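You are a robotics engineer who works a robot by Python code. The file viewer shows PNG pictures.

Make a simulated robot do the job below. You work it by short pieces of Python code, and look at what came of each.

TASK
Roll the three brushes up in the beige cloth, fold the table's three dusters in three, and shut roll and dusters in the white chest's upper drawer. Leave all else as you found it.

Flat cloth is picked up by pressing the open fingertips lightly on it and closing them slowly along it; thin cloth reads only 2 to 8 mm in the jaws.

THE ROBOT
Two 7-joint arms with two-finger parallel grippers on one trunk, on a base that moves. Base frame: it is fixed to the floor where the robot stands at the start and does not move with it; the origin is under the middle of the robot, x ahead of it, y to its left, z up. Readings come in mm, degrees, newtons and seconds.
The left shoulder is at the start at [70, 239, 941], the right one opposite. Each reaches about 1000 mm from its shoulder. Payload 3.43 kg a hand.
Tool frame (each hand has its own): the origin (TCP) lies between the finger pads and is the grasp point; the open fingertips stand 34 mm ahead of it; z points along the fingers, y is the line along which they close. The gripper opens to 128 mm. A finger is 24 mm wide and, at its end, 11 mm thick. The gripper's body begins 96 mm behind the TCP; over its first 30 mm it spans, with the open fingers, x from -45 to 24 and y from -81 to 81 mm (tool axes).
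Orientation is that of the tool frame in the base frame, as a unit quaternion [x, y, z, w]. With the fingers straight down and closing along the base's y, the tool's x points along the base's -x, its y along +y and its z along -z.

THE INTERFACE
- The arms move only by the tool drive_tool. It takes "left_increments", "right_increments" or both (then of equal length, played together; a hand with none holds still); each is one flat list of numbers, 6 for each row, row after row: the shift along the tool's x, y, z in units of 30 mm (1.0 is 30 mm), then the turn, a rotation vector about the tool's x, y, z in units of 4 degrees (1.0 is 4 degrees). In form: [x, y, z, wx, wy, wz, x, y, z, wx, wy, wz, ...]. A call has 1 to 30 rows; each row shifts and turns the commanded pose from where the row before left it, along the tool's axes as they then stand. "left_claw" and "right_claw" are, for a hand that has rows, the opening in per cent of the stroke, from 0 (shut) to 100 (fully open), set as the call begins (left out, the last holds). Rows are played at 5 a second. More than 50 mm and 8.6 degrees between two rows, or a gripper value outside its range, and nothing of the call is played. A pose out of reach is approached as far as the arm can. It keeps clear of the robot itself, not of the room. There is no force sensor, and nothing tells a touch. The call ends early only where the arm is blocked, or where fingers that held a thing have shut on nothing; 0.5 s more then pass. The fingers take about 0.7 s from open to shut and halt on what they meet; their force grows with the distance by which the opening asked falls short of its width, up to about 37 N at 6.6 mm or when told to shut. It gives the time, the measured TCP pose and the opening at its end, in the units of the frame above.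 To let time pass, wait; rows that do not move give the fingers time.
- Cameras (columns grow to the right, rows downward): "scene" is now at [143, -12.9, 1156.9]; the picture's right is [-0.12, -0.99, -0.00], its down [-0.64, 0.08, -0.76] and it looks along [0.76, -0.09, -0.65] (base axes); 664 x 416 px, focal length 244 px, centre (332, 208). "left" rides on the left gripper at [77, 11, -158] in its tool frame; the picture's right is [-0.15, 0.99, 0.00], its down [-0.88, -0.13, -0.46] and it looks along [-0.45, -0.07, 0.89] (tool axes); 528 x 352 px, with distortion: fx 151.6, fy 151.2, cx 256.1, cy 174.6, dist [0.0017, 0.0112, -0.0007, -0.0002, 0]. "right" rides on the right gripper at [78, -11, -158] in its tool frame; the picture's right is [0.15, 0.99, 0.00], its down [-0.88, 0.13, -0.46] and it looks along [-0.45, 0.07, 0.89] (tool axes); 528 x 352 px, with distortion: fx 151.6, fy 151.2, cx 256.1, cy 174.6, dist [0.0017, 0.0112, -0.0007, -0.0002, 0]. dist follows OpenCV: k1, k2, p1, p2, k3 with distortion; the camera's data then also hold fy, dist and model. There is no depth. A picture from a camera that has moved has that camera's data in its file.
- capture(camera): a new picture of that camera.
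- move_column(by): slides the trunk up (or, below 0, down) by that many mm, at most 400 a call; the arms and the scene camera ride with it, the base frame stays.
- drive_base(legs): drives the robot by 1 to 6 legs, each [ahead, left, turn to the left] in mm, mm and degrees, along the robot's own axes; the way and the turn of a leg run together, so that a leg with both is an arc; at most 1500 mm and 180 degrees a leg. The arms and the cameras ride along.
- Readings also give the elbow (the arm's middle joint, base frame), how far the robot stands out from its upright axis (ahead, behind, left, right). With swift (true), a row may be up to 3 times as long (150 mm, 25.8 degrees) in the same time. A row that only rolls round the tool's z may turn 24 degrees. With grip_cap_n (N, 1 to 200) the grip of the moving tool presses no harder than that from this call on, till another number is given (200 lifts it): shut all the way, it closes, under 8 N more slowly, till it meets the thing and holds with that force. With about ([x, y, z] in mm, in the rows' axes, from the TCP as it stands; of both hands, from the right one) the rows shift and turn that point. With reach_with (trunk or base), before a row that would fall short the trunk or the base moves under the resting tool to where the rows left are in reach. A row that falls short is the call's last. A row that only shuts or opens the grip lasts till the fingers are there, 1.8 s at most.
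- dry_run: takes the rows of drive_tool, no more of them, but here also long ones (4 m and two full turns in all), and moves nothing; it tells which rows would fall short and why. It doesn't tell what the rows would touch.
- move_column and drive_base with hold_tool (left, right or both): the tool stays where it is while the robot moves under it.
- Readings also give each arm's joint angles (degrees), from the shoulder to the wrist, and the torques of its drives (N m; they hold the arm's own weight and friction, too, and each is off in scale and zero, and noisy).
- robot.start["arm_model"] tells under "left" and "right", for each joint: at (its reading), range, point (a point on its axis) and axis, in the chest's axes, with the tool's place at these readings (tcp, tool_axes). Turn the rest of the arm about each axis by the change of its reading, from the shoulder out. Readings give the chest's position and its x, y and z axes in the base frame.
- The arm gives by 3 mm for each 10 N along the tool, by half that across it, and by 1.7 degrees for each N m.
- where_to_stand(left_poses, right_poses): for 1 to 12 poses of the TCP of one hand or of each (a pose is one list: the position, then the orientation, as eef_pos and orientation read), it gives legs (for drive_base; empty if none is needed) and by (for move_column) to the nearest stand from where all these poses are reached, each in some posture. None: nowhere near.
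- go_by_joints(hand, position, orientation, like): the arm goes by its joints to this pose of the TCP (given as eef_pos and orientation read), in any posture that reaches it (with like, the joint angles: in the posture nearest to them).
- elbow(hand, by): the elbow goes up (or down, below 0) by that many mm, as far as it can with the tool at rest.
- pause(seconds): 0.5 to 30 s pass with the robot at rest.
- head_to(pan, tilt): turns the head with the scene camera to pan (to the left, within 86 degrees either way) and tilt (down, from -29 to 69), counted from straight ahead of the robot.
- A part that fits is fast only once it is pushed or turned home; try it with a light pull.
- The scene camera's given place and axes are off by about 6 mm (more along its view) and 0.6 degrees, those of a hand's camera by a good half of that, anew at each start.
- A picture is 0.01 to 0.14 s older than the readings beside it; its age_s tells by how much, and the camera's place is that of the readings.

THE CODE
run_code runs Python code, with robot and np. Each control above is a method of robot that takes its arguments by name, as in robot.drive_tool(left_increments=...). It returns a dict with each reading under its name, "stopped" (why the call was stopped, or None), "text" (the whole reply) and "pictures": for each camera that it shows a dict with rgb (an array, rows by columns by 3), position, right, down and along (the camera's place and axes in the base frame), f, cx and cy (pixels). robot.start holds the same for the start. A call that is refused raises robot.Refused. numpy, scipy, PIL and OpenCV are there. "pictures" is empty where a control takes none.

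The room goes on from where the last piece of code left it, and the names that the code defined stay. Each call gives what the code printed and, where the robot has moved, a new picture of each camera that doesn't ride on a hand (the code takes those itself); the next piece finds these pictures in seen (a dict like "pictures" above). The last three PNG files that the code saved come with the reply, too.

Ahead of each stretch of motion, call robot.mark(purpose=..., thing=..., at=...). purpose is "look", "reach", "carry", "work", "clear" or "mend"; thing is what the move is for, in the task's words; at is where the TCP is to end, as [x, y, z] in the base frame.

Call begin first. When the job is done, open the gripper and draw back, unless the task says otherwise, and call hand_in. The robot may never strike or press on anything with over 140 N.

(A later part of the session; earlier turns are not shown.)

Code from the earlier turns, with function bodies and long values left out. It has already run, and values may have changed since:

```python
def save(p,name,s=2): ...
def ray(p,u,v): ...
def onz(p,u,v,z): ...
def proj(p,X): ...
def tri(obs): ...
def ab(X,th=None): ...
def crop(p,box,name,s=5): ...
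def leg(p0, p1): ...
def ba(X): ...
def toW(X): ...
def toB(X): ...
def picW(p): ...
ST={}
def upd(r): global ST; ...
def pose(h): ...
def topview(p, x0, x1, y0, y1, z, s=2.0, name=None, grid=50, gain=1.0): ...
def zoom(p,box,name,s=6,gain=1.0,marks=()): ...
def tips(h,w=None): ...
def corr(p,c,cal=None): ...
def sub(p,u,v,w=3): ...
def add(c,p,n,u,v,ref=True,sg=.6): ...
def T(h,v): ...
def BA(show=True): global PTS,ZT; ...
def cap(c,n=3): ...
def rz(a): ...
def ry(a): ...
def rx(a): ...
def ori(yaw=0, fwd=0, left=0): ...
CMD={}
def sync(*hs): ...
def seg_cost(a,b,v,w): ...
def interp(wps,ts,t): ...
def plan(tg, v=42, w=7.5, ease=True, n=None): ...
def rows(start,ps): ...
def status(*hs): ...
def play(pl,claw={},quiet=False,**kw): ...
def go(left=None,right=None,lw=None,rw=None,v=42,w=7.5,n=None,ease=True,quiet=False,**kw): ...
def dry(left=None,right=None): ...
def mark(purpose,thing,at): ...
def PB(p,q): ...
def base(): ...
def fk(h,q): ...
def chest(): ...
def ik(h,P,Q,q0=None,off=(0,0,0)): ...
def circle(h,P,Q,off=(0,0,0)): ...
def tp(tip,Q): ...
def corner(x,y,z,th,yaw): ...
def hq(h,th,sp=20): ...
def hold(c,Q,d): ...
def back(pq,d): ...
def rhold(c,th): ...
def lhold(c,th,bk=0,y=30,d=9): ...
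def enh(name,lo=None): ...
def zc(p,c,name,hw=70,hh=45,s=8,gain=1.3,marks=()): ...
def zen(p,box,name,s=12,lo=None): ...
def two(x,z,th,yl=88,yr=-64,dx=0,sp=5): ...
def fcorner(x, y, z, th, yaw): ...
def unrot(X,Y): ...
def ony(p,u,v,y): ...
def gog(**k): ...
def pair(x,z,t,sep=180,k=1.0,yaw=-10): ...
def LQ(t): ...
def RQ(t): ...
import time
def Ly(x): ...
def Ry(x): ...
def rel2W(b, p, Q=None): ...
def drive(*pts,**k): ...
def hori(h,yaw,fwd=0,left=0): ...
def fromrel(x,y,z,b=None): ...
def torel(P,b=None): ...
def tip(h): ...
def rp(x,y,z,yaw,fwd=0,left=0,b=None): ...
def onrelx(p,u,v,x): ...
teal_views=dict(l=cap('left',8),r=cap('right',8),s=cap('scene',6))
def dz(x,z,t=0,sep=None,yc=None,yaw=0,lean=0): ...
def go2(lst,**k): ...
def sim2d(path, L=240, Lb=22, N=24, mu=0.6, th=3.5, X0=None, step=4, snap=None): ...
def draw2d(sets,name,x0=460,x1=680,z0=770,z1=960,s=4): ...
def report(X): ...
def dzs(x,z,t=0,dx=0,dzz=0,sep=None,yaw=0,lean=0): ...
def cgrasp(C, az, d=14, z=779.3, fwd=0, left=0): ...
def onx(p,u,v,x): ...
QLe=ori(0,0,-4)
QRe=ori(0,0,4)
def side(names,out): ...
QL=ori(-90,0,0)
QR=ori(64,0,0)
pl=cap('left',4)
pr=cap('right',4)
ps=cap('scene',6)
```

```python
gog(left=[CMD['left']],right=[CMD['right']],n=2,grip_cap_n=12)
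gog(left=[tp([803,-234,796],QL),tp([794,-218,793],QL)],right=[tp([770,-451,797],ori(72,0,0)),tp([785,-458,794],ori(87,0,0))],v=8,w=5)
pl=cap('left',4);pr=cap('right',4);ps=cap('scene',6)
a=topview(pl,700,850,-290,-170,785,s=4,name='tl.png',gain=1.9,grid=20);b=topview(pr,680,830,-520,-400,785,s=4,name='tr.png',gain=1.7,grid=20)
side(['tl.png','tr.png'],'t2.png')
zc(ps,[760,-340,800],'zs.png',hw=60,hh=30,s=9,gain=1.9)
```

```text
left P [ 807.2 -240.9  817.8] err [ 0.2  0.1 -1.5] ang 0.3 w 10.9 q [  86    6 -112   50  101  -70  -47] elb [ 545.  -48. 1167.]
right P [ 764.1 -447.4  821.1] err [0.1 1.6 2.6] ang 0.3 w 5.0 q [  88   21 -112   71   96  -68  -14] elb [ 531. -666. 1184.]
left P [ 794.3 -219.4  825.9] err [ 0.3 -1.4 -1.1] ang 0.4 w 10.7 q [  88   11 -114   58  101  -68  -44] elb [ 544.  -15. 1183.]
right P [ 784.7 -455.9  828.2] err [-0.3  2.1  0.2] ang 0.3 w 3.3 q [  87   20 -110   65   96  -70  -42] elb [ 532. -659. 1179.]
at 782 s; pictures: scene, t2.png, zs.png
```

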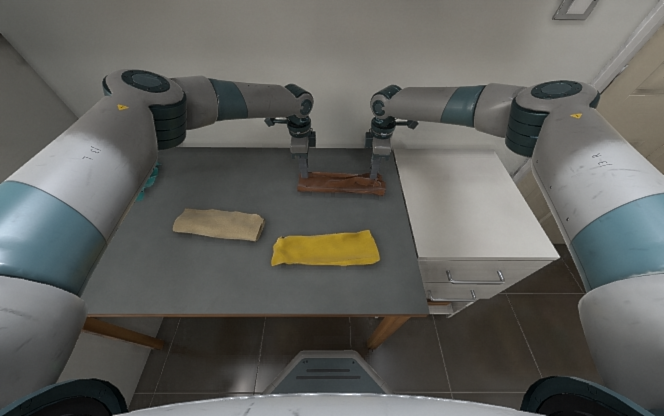

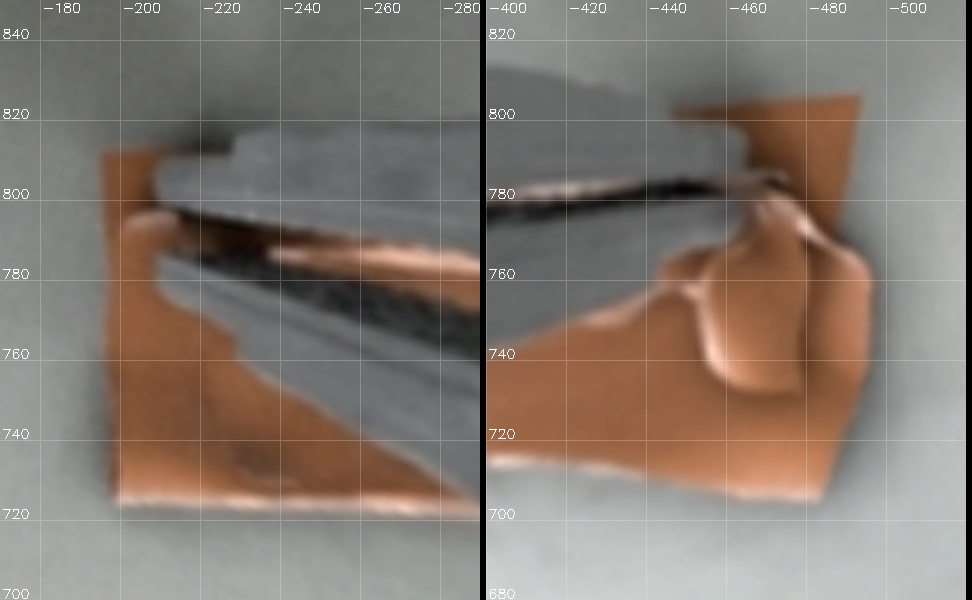

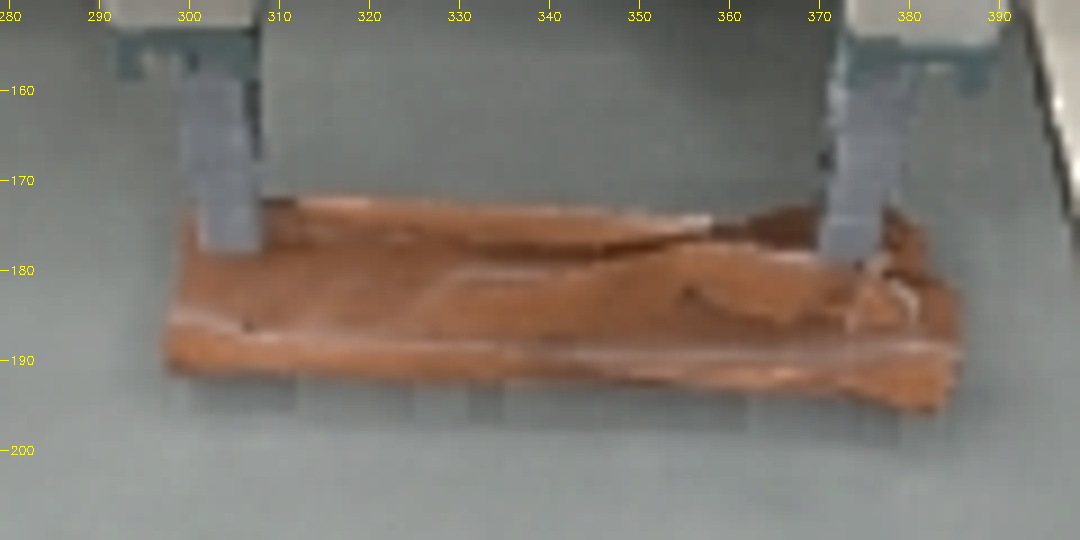

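```python
mark('clear','brown duster',[690,-335,900])
gog(left=[tp([797,-219,793],QL),tp([799,-216,815],QL),tp([760,-215,850],QL),tp([680,-225,860],QL)],
    right=[tp([787,-457,794],ori(87,0,0)),tp([789,-460,816],ori(88,0,0)),tp([750,-460,850],ori(90,0,0)),tp([665,-452,860],ori(90,0,0))],lw=26,rw=26,v=26,quiet=True,grip_cap_n=30)
pl=cap('left',8);pr=cap('right',8);ps=cap('scene',8)
a=topview(pl,690,840,-345,-175,788,s=4,name='tl.png',gain=1.9,grid=20);b=topview(pr,690,840,-515,-345,788,s=4,name='tr.png',gain=1.7,grid=20)
side(['tl.png','tr.png'],'t2.png')
zc(ps,[760,-340,800],'zs.png',hw=60,hh=30,s=9,gain=1.9)
```

```text
at 784 s; pictures: scene, t2.png, zs.png
```

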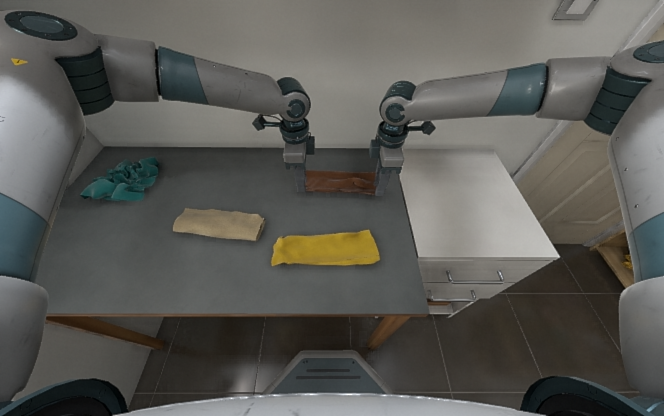

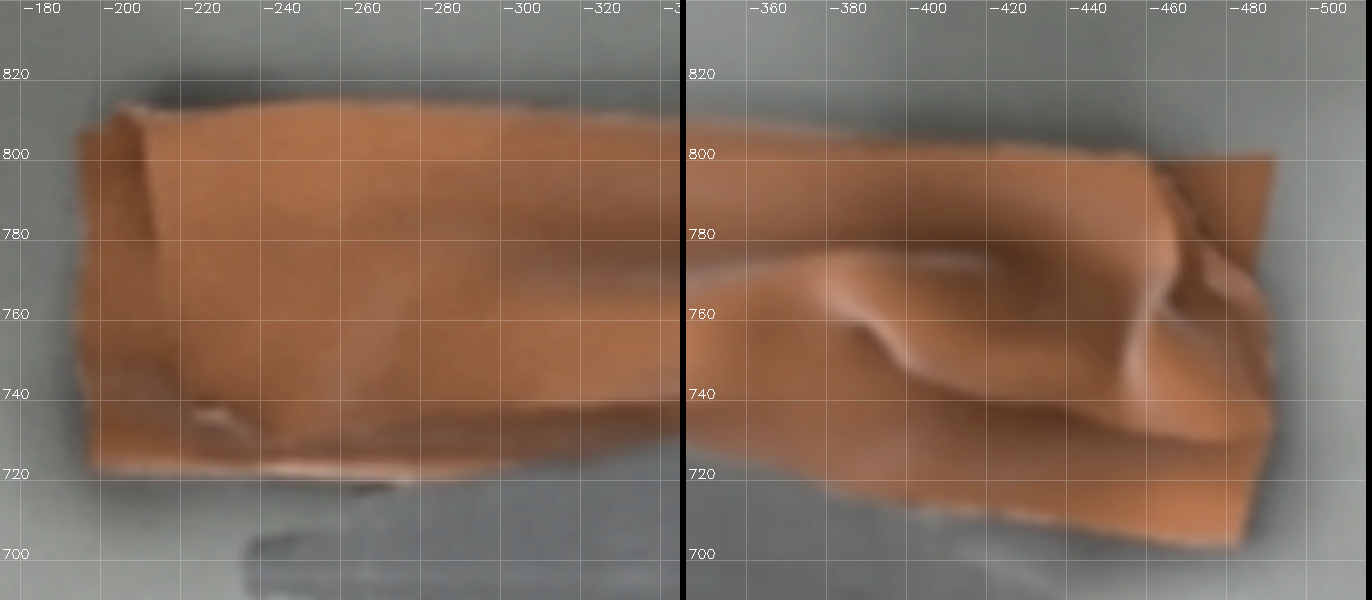

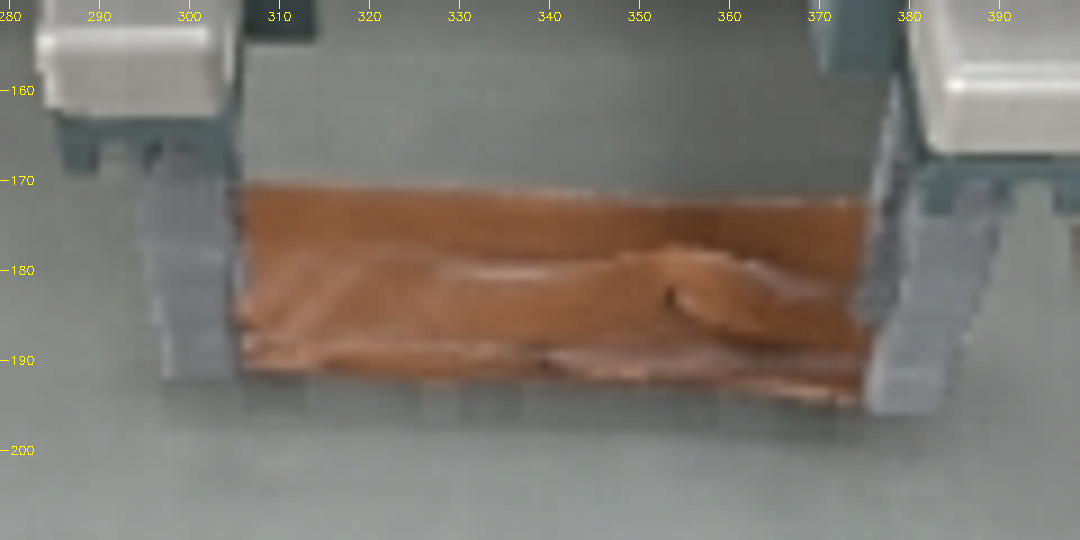

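```python
mark('work','brown duster: smooth the top layer',[725,-402,823])
QR=ori(90,0,0)
go(right=[tp([770,-410,835],QR),tp([793,-402,812],QR),tp([787,-402,789],QR),tp([738,-402,788],QR),tp([722,-402,800],QR),tp([660,-440,860],QR)],rw=0,v=20,quiet=True)
pl=cap('left',8);pr=cap('right',8);ps=cap('scene',8)
a=topview(pl,690,840,-345,-175,788,s=4,name='tl.png',gain=1.9,grid=20);b=topview(pr,690,840,-515,-345,788,s=4,name='tr.png',gain=1.7,grid=20)
side(['tl.png','tr.png'],'t2.png')
zc(ps,[760,-340,800],'zs.png',hw=60,hh=30,s=9,gain=1.9)
```

```text
at 789 s; pictures: scene, t2.png, zs.png
```

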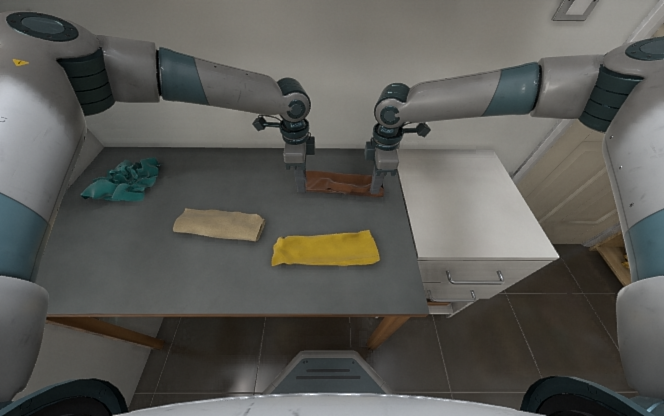

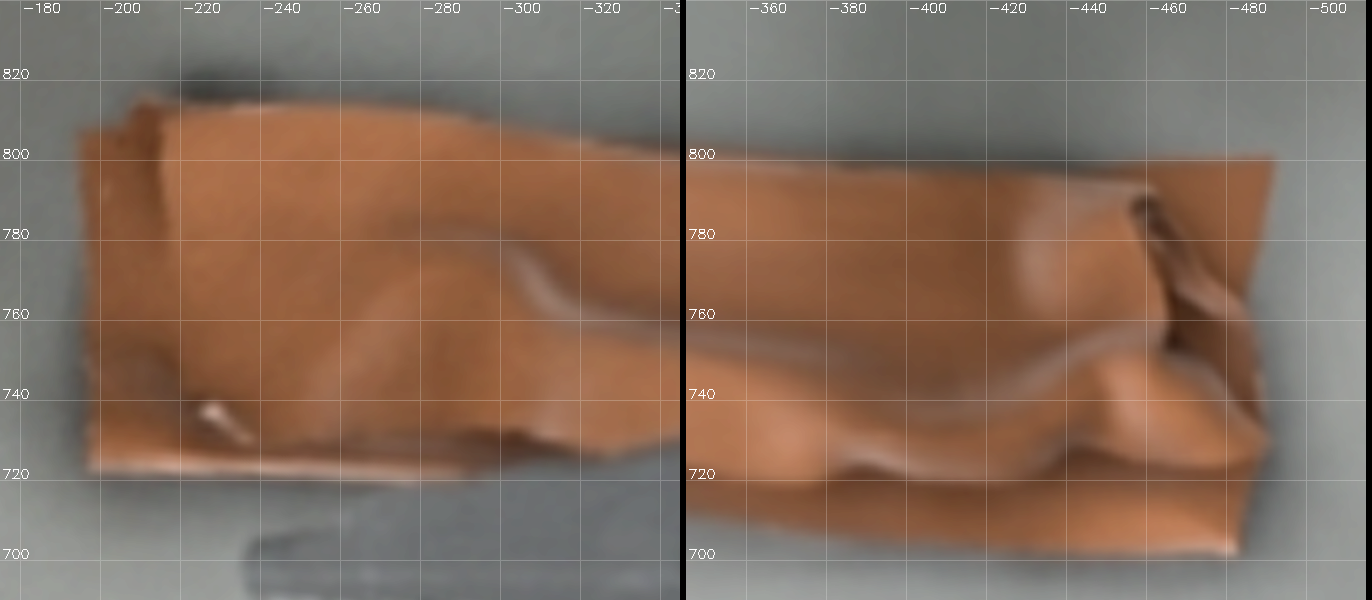

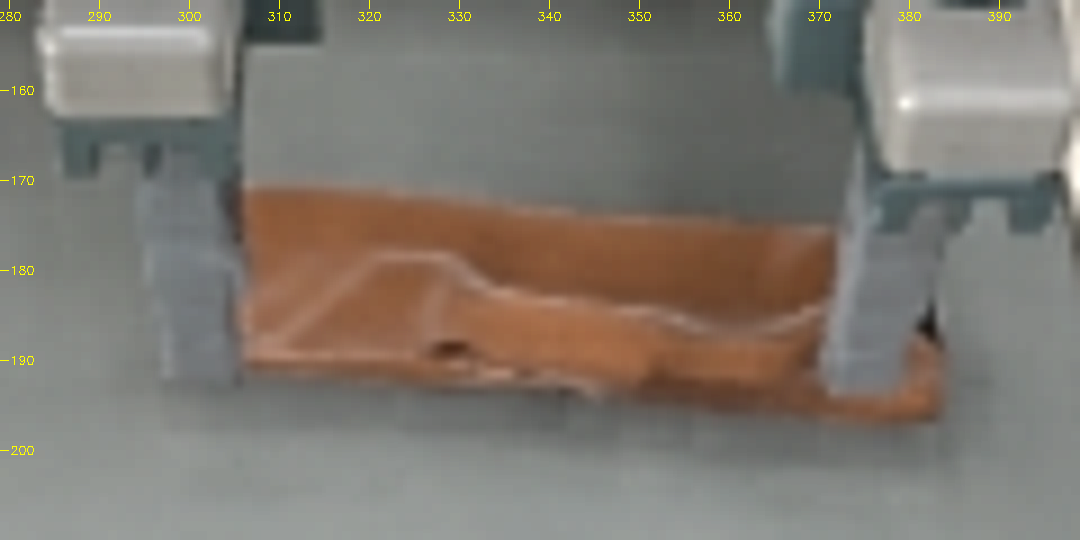

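```python
T=teal_views
topview(T['l'],660,920,280,560,795,s=4,name='tl.png',gain=2.6,grid=20)
topview(T['r'],660,920,280,560,795,s=4,name='tr.png',gain=2.4,grid=20)
zc(ps,[780,400,795],'zs.png',hw=50,hh=32,s=11,gain=2.3)
print(T['l']['position'],T['r']['position'])
```

```text
[ 378.8  415.2 1295.3] [ 600.2   87.9 1283. ]
at 789 s; pictures: tl.png, tr.png, zs.png
```

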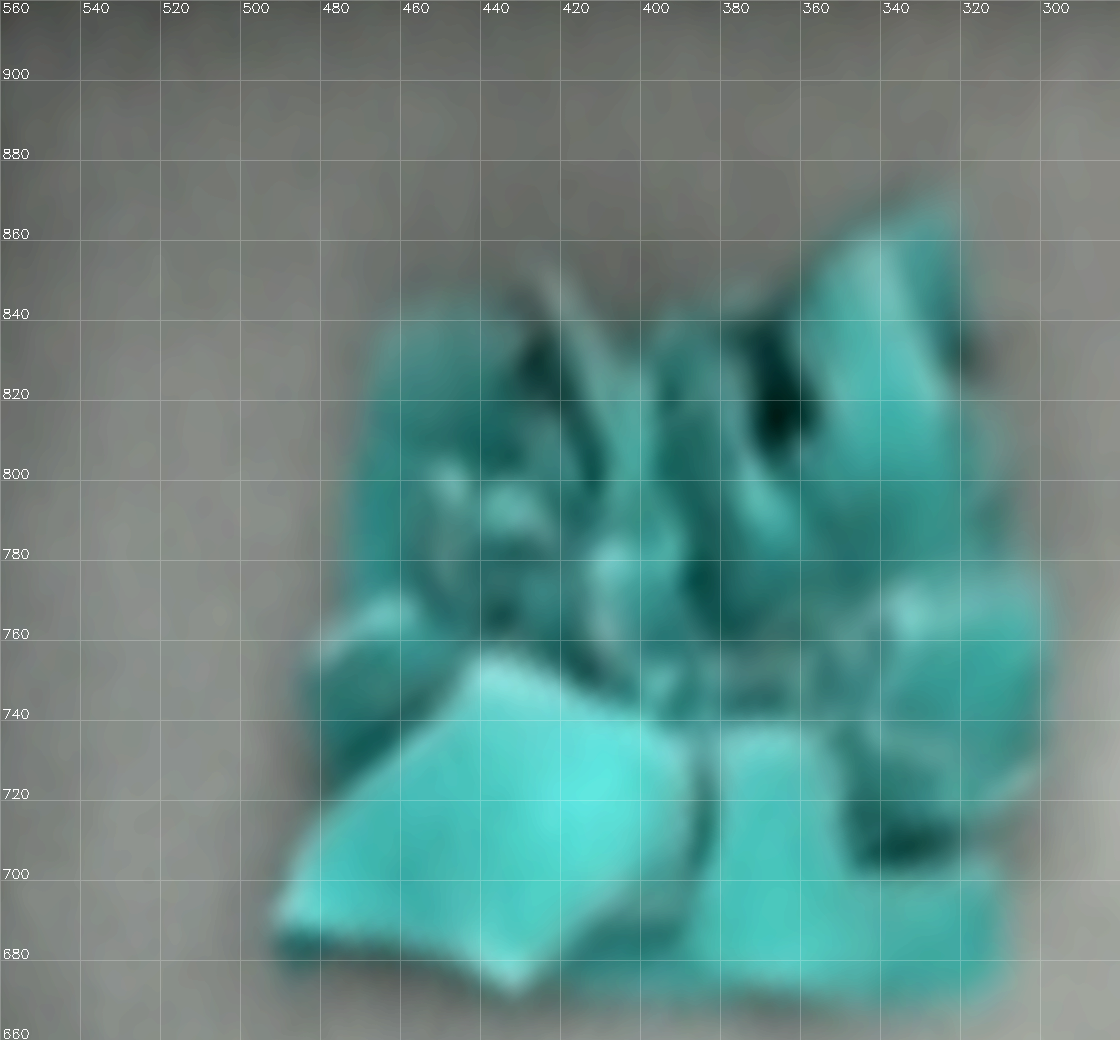

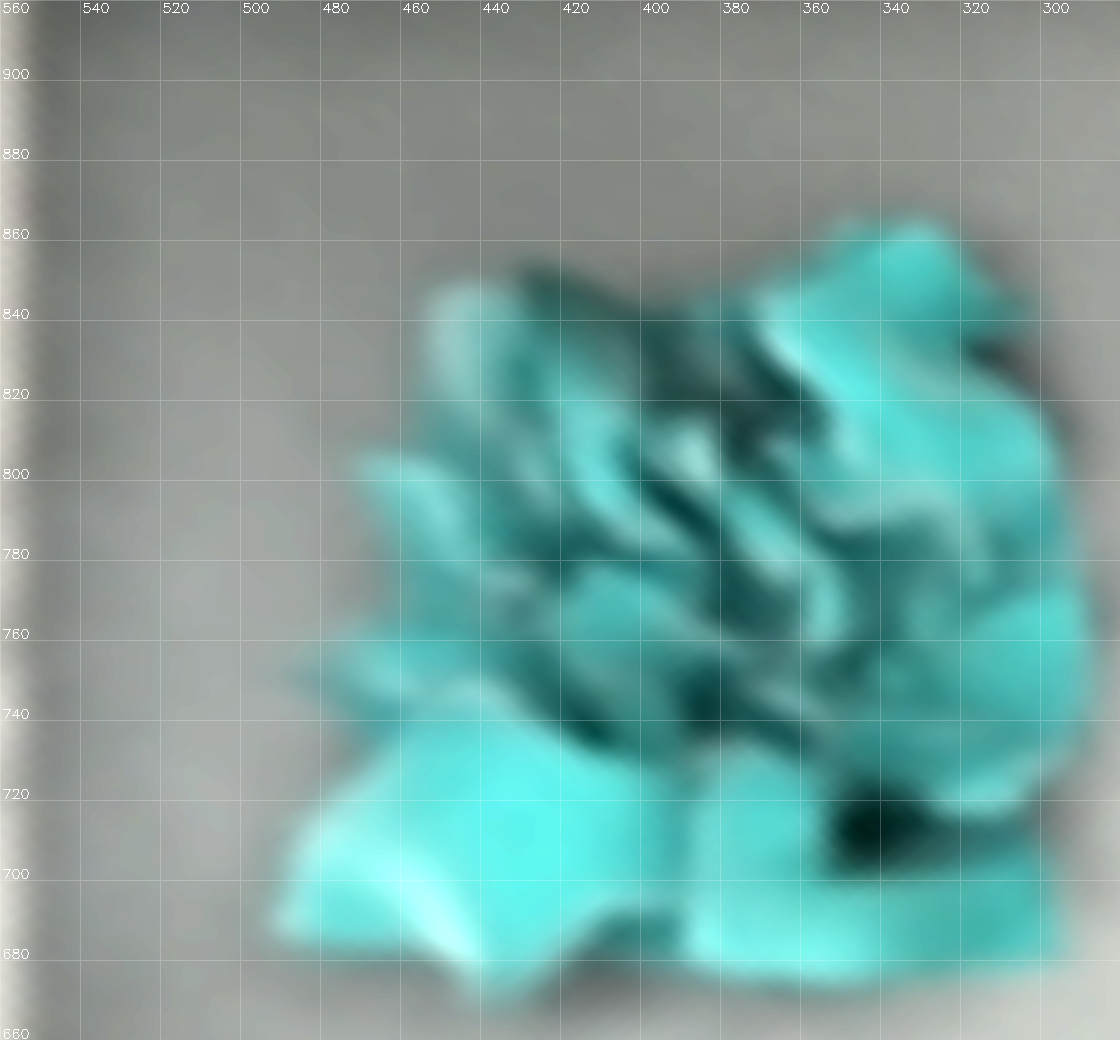

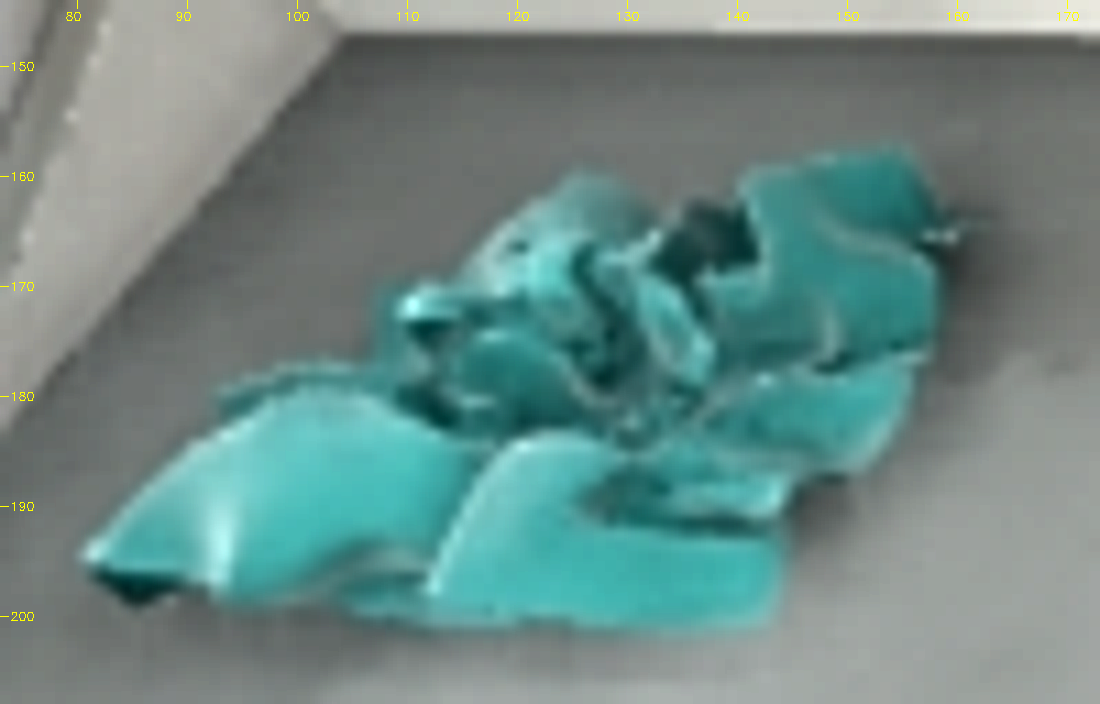

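```python
bT=np.array([40,-30,25.])
Lt=rel2W(bT,*tp([690,455,890],ori(-45,3,10)))
Rt=rel2W(bT,*tp([690,305,890],ori(65,3,6)))
print(Lt[0],Rt[0]);dry(left=[Lt],right=[Rt])
mark('reach','teal duster',[690,450,924])
go(left=[Lt],right=[Rt],lw=60,rw=60)
e=toW(ST['left_elbow']);print('elbow after drive',fromrel(*torel(e),b=bT))
```

```text
[ 838.7 -139.9  923.4] [ 776.3 -273.7  923.8]
every row is in reach
left P [ 838.3 -138.5  921.6] err [-0.4  1.4 -1.8] ang 0.1 w 59.7 q [  98   15 -118   60   99  -72  -26] elb [ 538.   15. 1251.]
right P [ 775.3 -272.1  923.1] err [-1.   1.6 -0.7] ang 0.2 w 60.0 q [  95    5 -108   66   99  -70   19] elb [ 548. -553. 1235.]
elbow after drive [ 350.   462.6 1251. ]
at 791 s; pictures: scene
```

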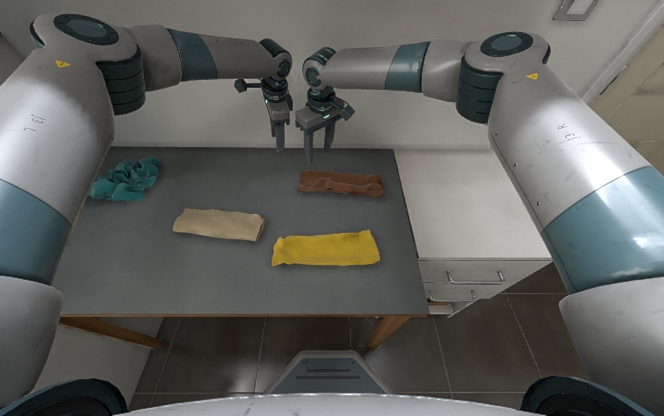

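```python
drive(bT);status()
pl=cap('left',10);pr=cap('right',10);ps=cap('scene',8)
a=topview(pl,640,800,400,530,790,s=5,name='tl.png',gain=2.6,grid=20);b=topview(pr,640,800,260,390,790,s=5,name='tr.png',gain=2.2,grid=20)
side(['tl.png','tr.png'],'t2.png')
zc(ps,[740,400,795],'zs.png',hw=48,hh=34,s=11,gain=2.3)
zoom(pl,(200,110,330,220),'zl.png',5,2.6);zoom(pr,(180,110,310,220),'zr.png',5,2.2);side(['zl.png','zr.png'],'t3.png')
```

```text
base [ 39.9 -33.8  25.4] None
left P [682.3 454.  921.3] err [0. 0. 0.] ang 0.0 w 59.7 q [  98   15 -117   60   99  -72  -26] elb [ 345.  464. 1251.]
right P [682.3 305.1 922.9] err [0. 0. 0.] ang 0.0 w 60.0 q [  94    6 -108   66   99  -70   19] elb [ 596.  -46. 1235.]
at 794 s; pictures: scene, t2.png, zs.png, t3.png
```

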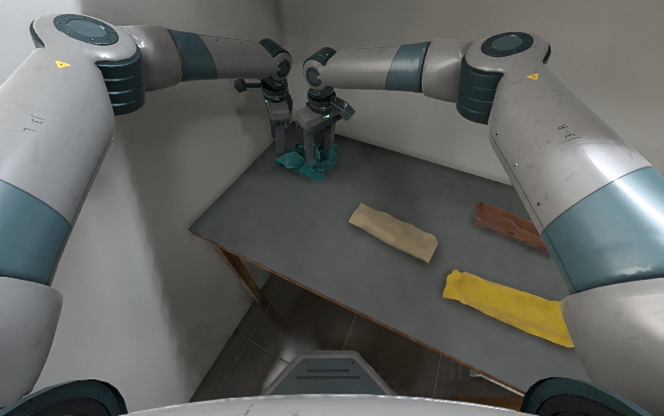

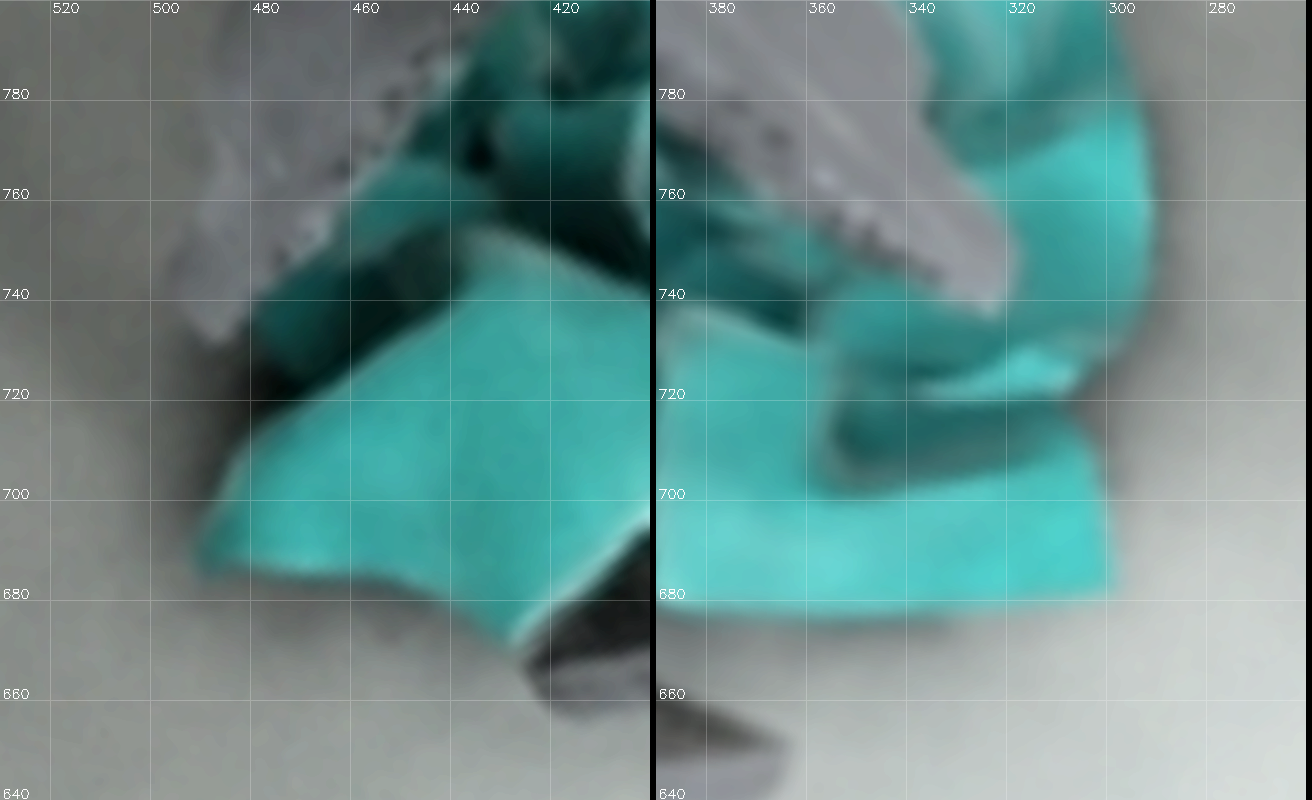

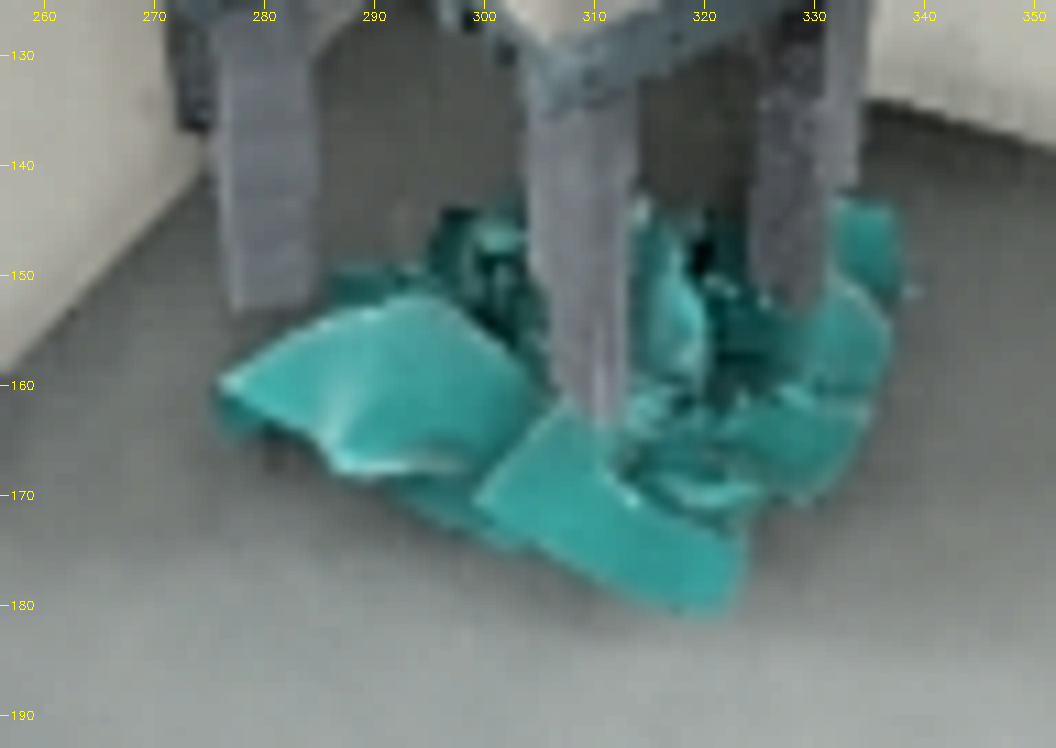

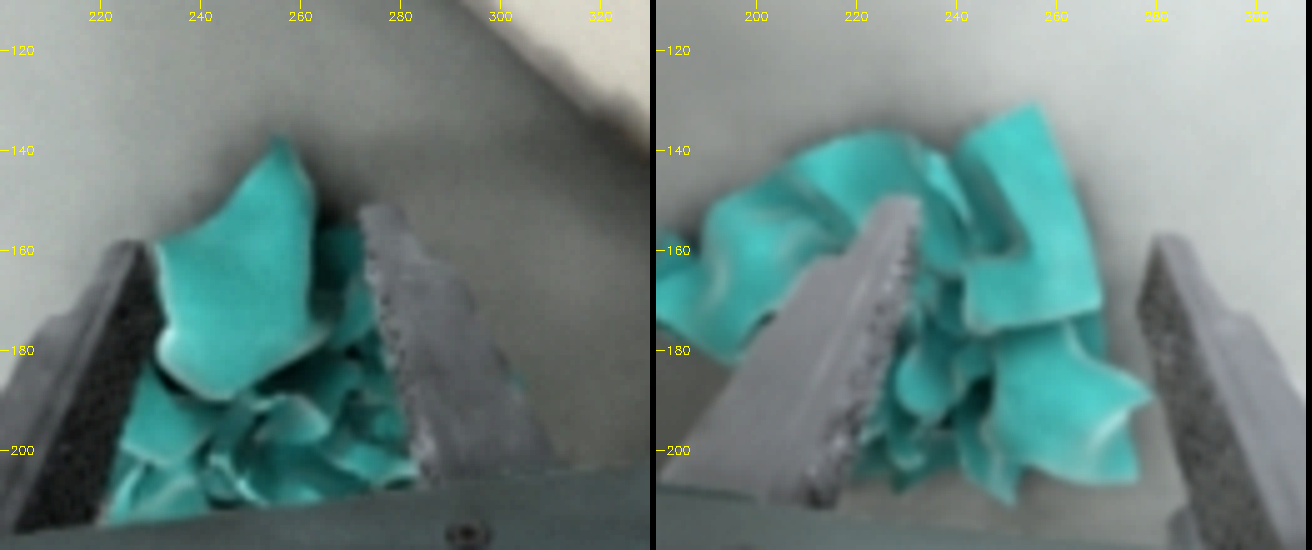

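```python
print(tri([(pl,255.5,137),(ps,276,159.5)]),tri([(pl,231,158.5),(ps,287,167.5)]),tri([(pr,255,130.5),(ps,321.5,181.5)]),tri([(pr,239,139.5),(ps,323,173)]))
QL=ori(-98,2,10);QR=ori(90,2,5)
mark('reach','near edge of the teal duster',[697,453,818])
go(left=[tp([697,458,822],QL)],right=[tp([692,313,820],QR)],lw=46,rw=42,v=26,w=8)
pl=cap('left',8);pr=cap('right',8);ps=cap('scene',6)
zoom(pl,(200,110,310,210),'zl.png',6,2.6);zoom(pr,(200,110,310,210),'zr.png',6,2.2);side(['zl.png','zr.png'],'t3.png')
zc(ps,[720,400,795],'zs.png',hw=48,hh=34,s=11,gain=2.3)
```

```text
(array([686.1, 488.3, 802.9]), [array([0.4, 1.9]), array([-1. ,  0.4])]) (array([669.6, 429.7, 802.9]), [array([0.2, 0.7]), array([-0.4,  0.2])]) (array([685. , 301.6, 776.8]), [array([-0.,  0.]), array([-0., -0.])]) (array([718.8, 310. , 783.4]), [array([0.5, 1. ]), array([0.6, 0.2])])
left P [696.2 450.6 856.9] err [ 0.3 -1.5  1.4] ang 0.2 w 45.6 q [  90   11 -115   50   96  -71  -83] elb [ 363.  441. 1196.]
right P [691.3 308.3 853.8] err [ 0.5 -1.7 -0. ] ang 0.4 w 40.9 q [  87    3 -107   58   96  -68  -10] elb [ 589.  -30. 1181.]
at 797 s; pictures: scene, t3.png, zs.png
```

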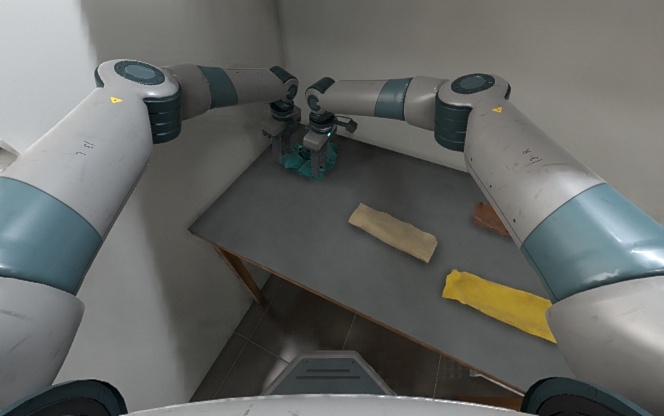

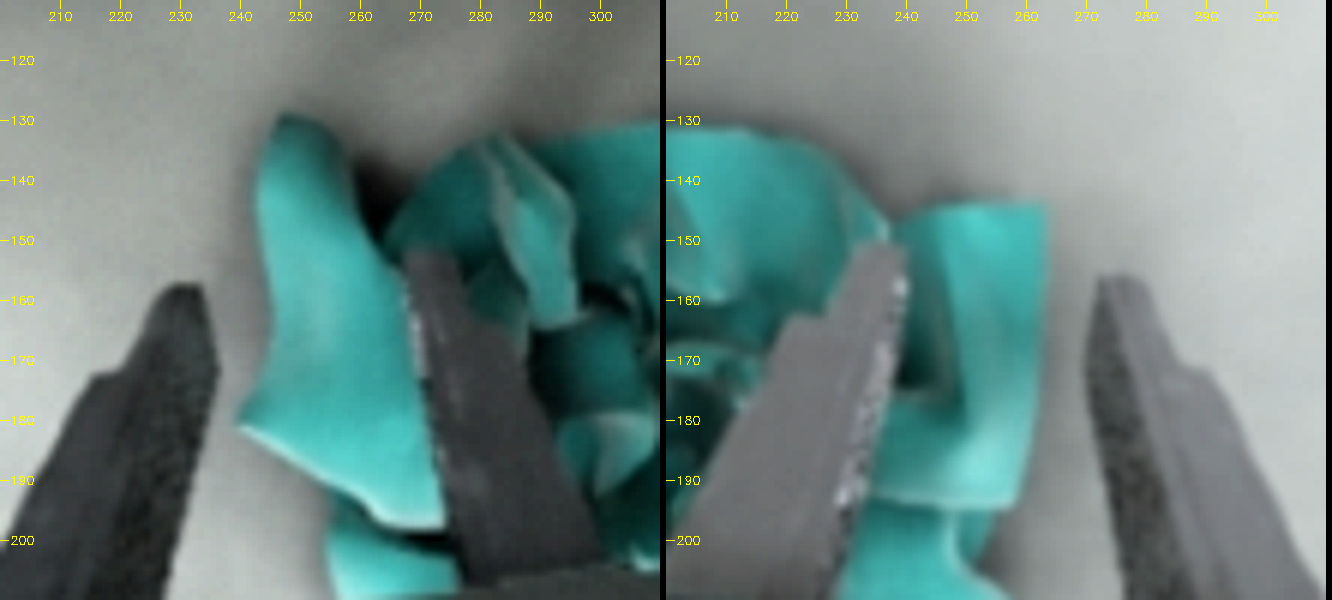

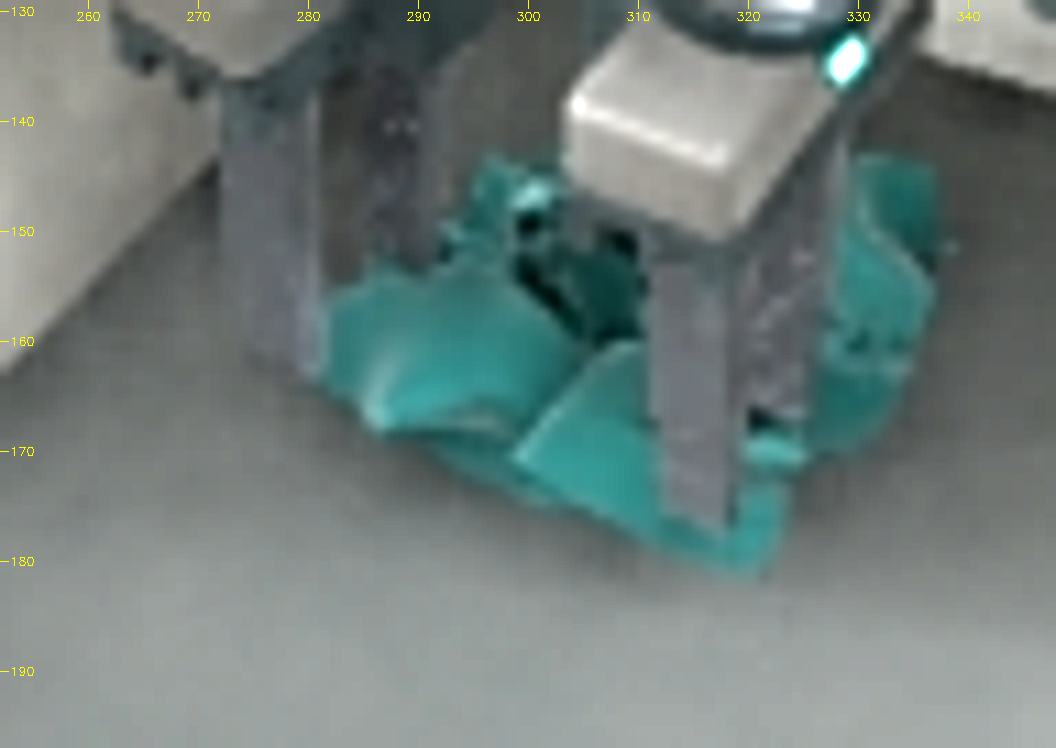

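```python
go(left=[tp([697,459,785],QL)],right=[tp([695.5,315,781],QR)],v=14)
pl=cap('left',4);pr=cap('right',4)
zoom(pl,(200,110,310,210),'zl.png',5,2.6);zoom(pr,(200,110,310,210),'zr.png',5,2.2);side(['zl.png','zr.png'],'t2.png')
gog(left=[tp([703,458,784.5],QL)],right=[tp([699,315,781],QR)],lw=0,rw=0,n=5,ease=False,grip_cap_n=18)
pl=cap('left',6);pr=cap('right',6);ps=cap('scene',6)
zoom(pl,(200,110,310,210),'zl.png',5,2.6);zoom(pr,(200,110,310,210),'zr.png',5,2.2);side(['zl.png','zr.png'],'t3.png')
zc(ps,[720,400,795],'zs.png',hw=48,hh=34,s=11,gain=2.3)
```

```text
left P [696.1 451.6 820.1] err [ 0.3 -1.5  1.6] ang 0.2 w 45.6 q [  86   10 -115   47   94  -69  -84] elb [ 366.  433. 1169.]
right P [695.2 311.1 815.3] err [ 0.8 -1.   0.5] ang 0.4 w 40.9 q [  84    1 -109   53   96  -66  -13] elb [ 580.  -18. 1157.]
left P [702.2 450.2 818.7] err [ 0.3 -1.9  0.7] ang 0.2 w 9.2 q [  86    9 -115   45   94  -69  -85] elb [ 369.  426. 1165.]
right P [698.9 310.7 815.7] err [ 1.1 -1.3  0.9] ang 0.4 w 1.6 q [  84    1 -108   52   96  -66  -13] elb [ 579.  -18. 1156.]
at 801 s; pictures: scene, t2.png, t3.png, zs.png
```

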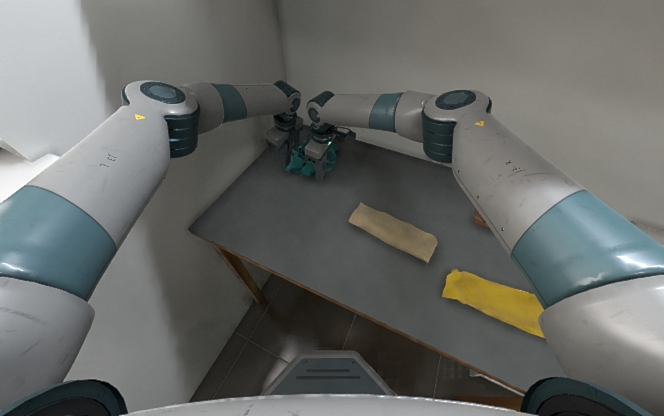

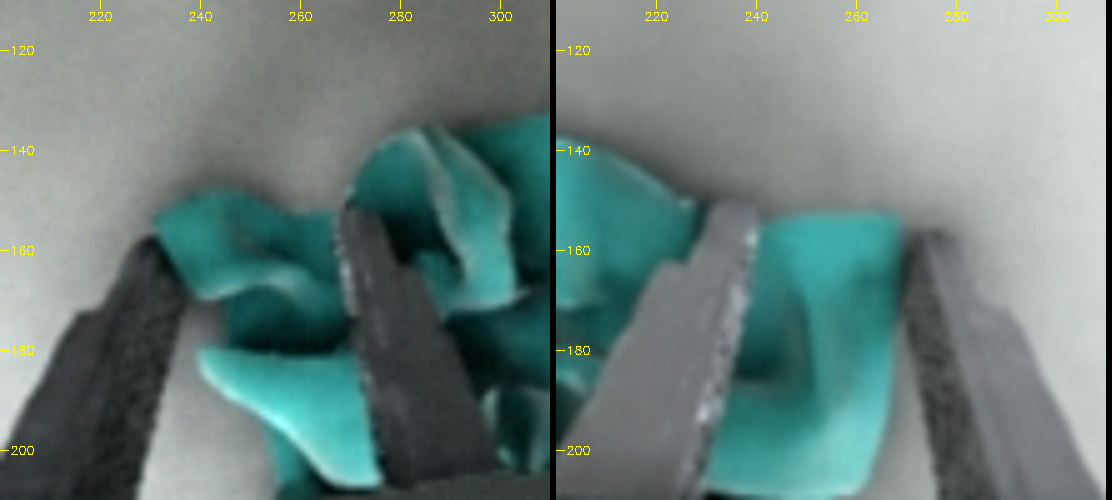

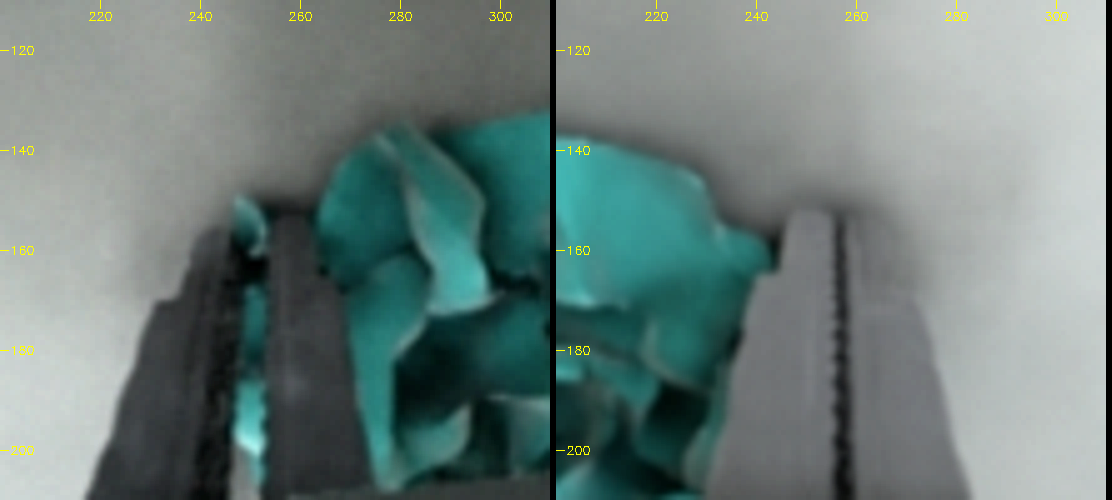

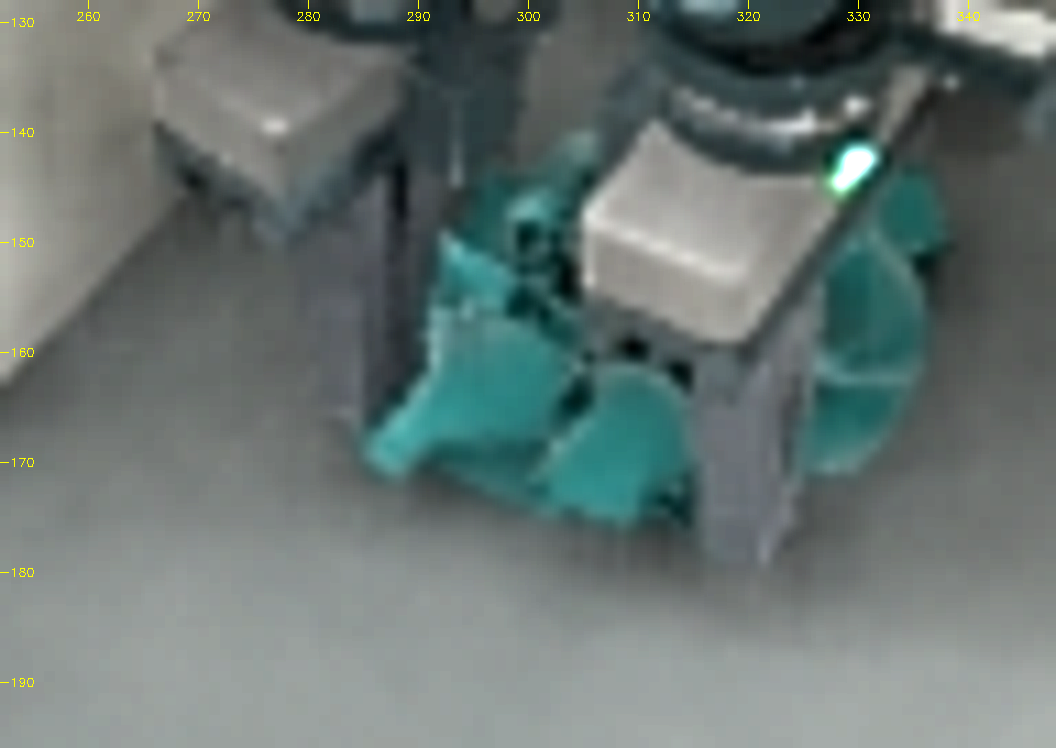

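```python
print(torel(tip('left')),torel(tip('right')))
mark('carry','teal duster',fromrel(720,-95,1134))
go(left=[rp(800,140,860,-118,6,5),rp(770,80,990,-102,9,0),rp(720,20,1100,-90,10)],right=[rp(750,0,860,68,5,0),rp(745,-110,990,80,9,0),rp(720,-205,1100,90,10)],v=36)
time.sleep(1)
ps=cap('scene',6)
zc(ps,fromrel(720,-95,960),'zs.png',hw=75,hh=65,s=7,gain=2.0)
```

```text
[809.2 159.5 785.3] [745.3  32.3 781.9]
left P [ 677.1  287.7 1135.1] err [ 0.1 -1.7  1.6] ang 0.2 w 1.9 q [ 114   11 -107   73  108  -81  -32] elb [ 334.  423. 1379.]
right P [ 773.3   84.2 1133.2] err [ 0.1 -1.8 -0.3] ang 0.3 w 1.8 q [ 113   32 -103   83  101  -85  -41] elb [ 610. -252. 1350.]
at 806 s; pictures: scene, zs.png
```

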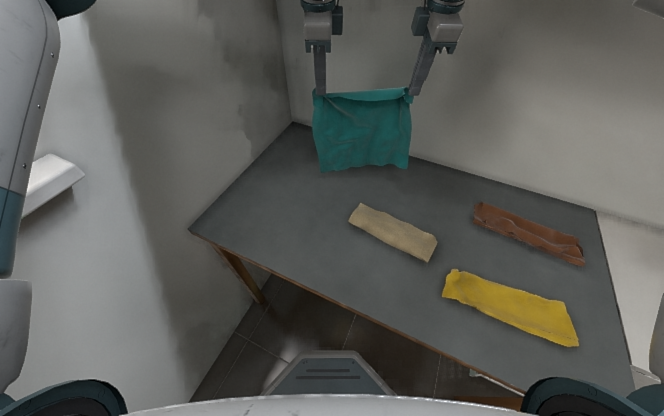

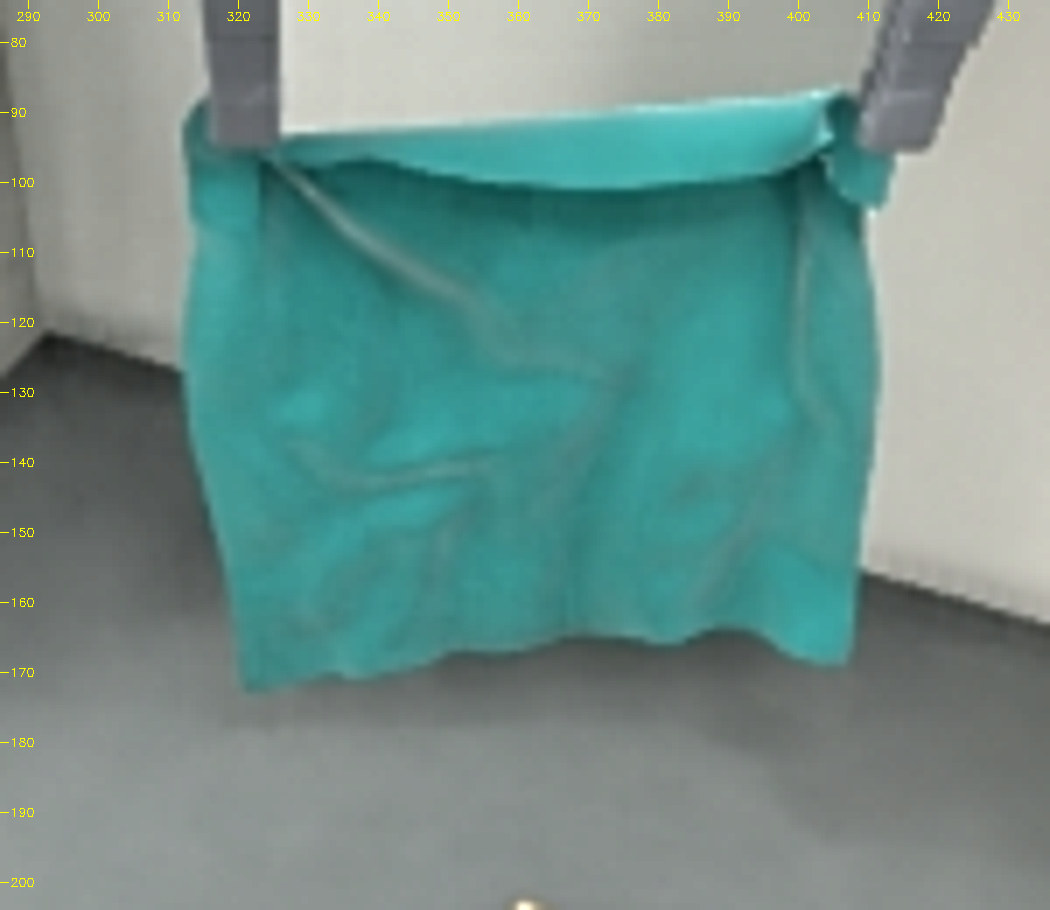

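```python
ps=cap('scene',14);pl=cap('left',6);pr=cap('right',6)
zoom(ps,(380,78,425,118),'za.png',14,2.2);zoom(ps,(302,78,347,118),'zb.png',14,2.2);side(['zb.png','za.png'],'t2.png')
zoom(pl,(215,110,285,180),'zl.png',8,2.4);zoom(pr,(225,110,295,180),'zr.png',8,2.2);side(['zl.png','zr.png'],'t3.png')
print([onrelx(ps,u,v,722).round() for u,v in [(321,173),(407,169),(365,165),(312,125),(411.5,125),(404,92),(411,103)]])
```

```text
[array([722.,  25., 822.]), array([ 722., -258.,  842.]), array([ 722., -117.,  859.]), array([ 722.,   45., 1006.]), array([ 722., -228., 1007.]), array([ 722., -185., 1099.]), array([ 722., -209., 1071.])]
at 806 s; pictures: t2.png, t3.png
```

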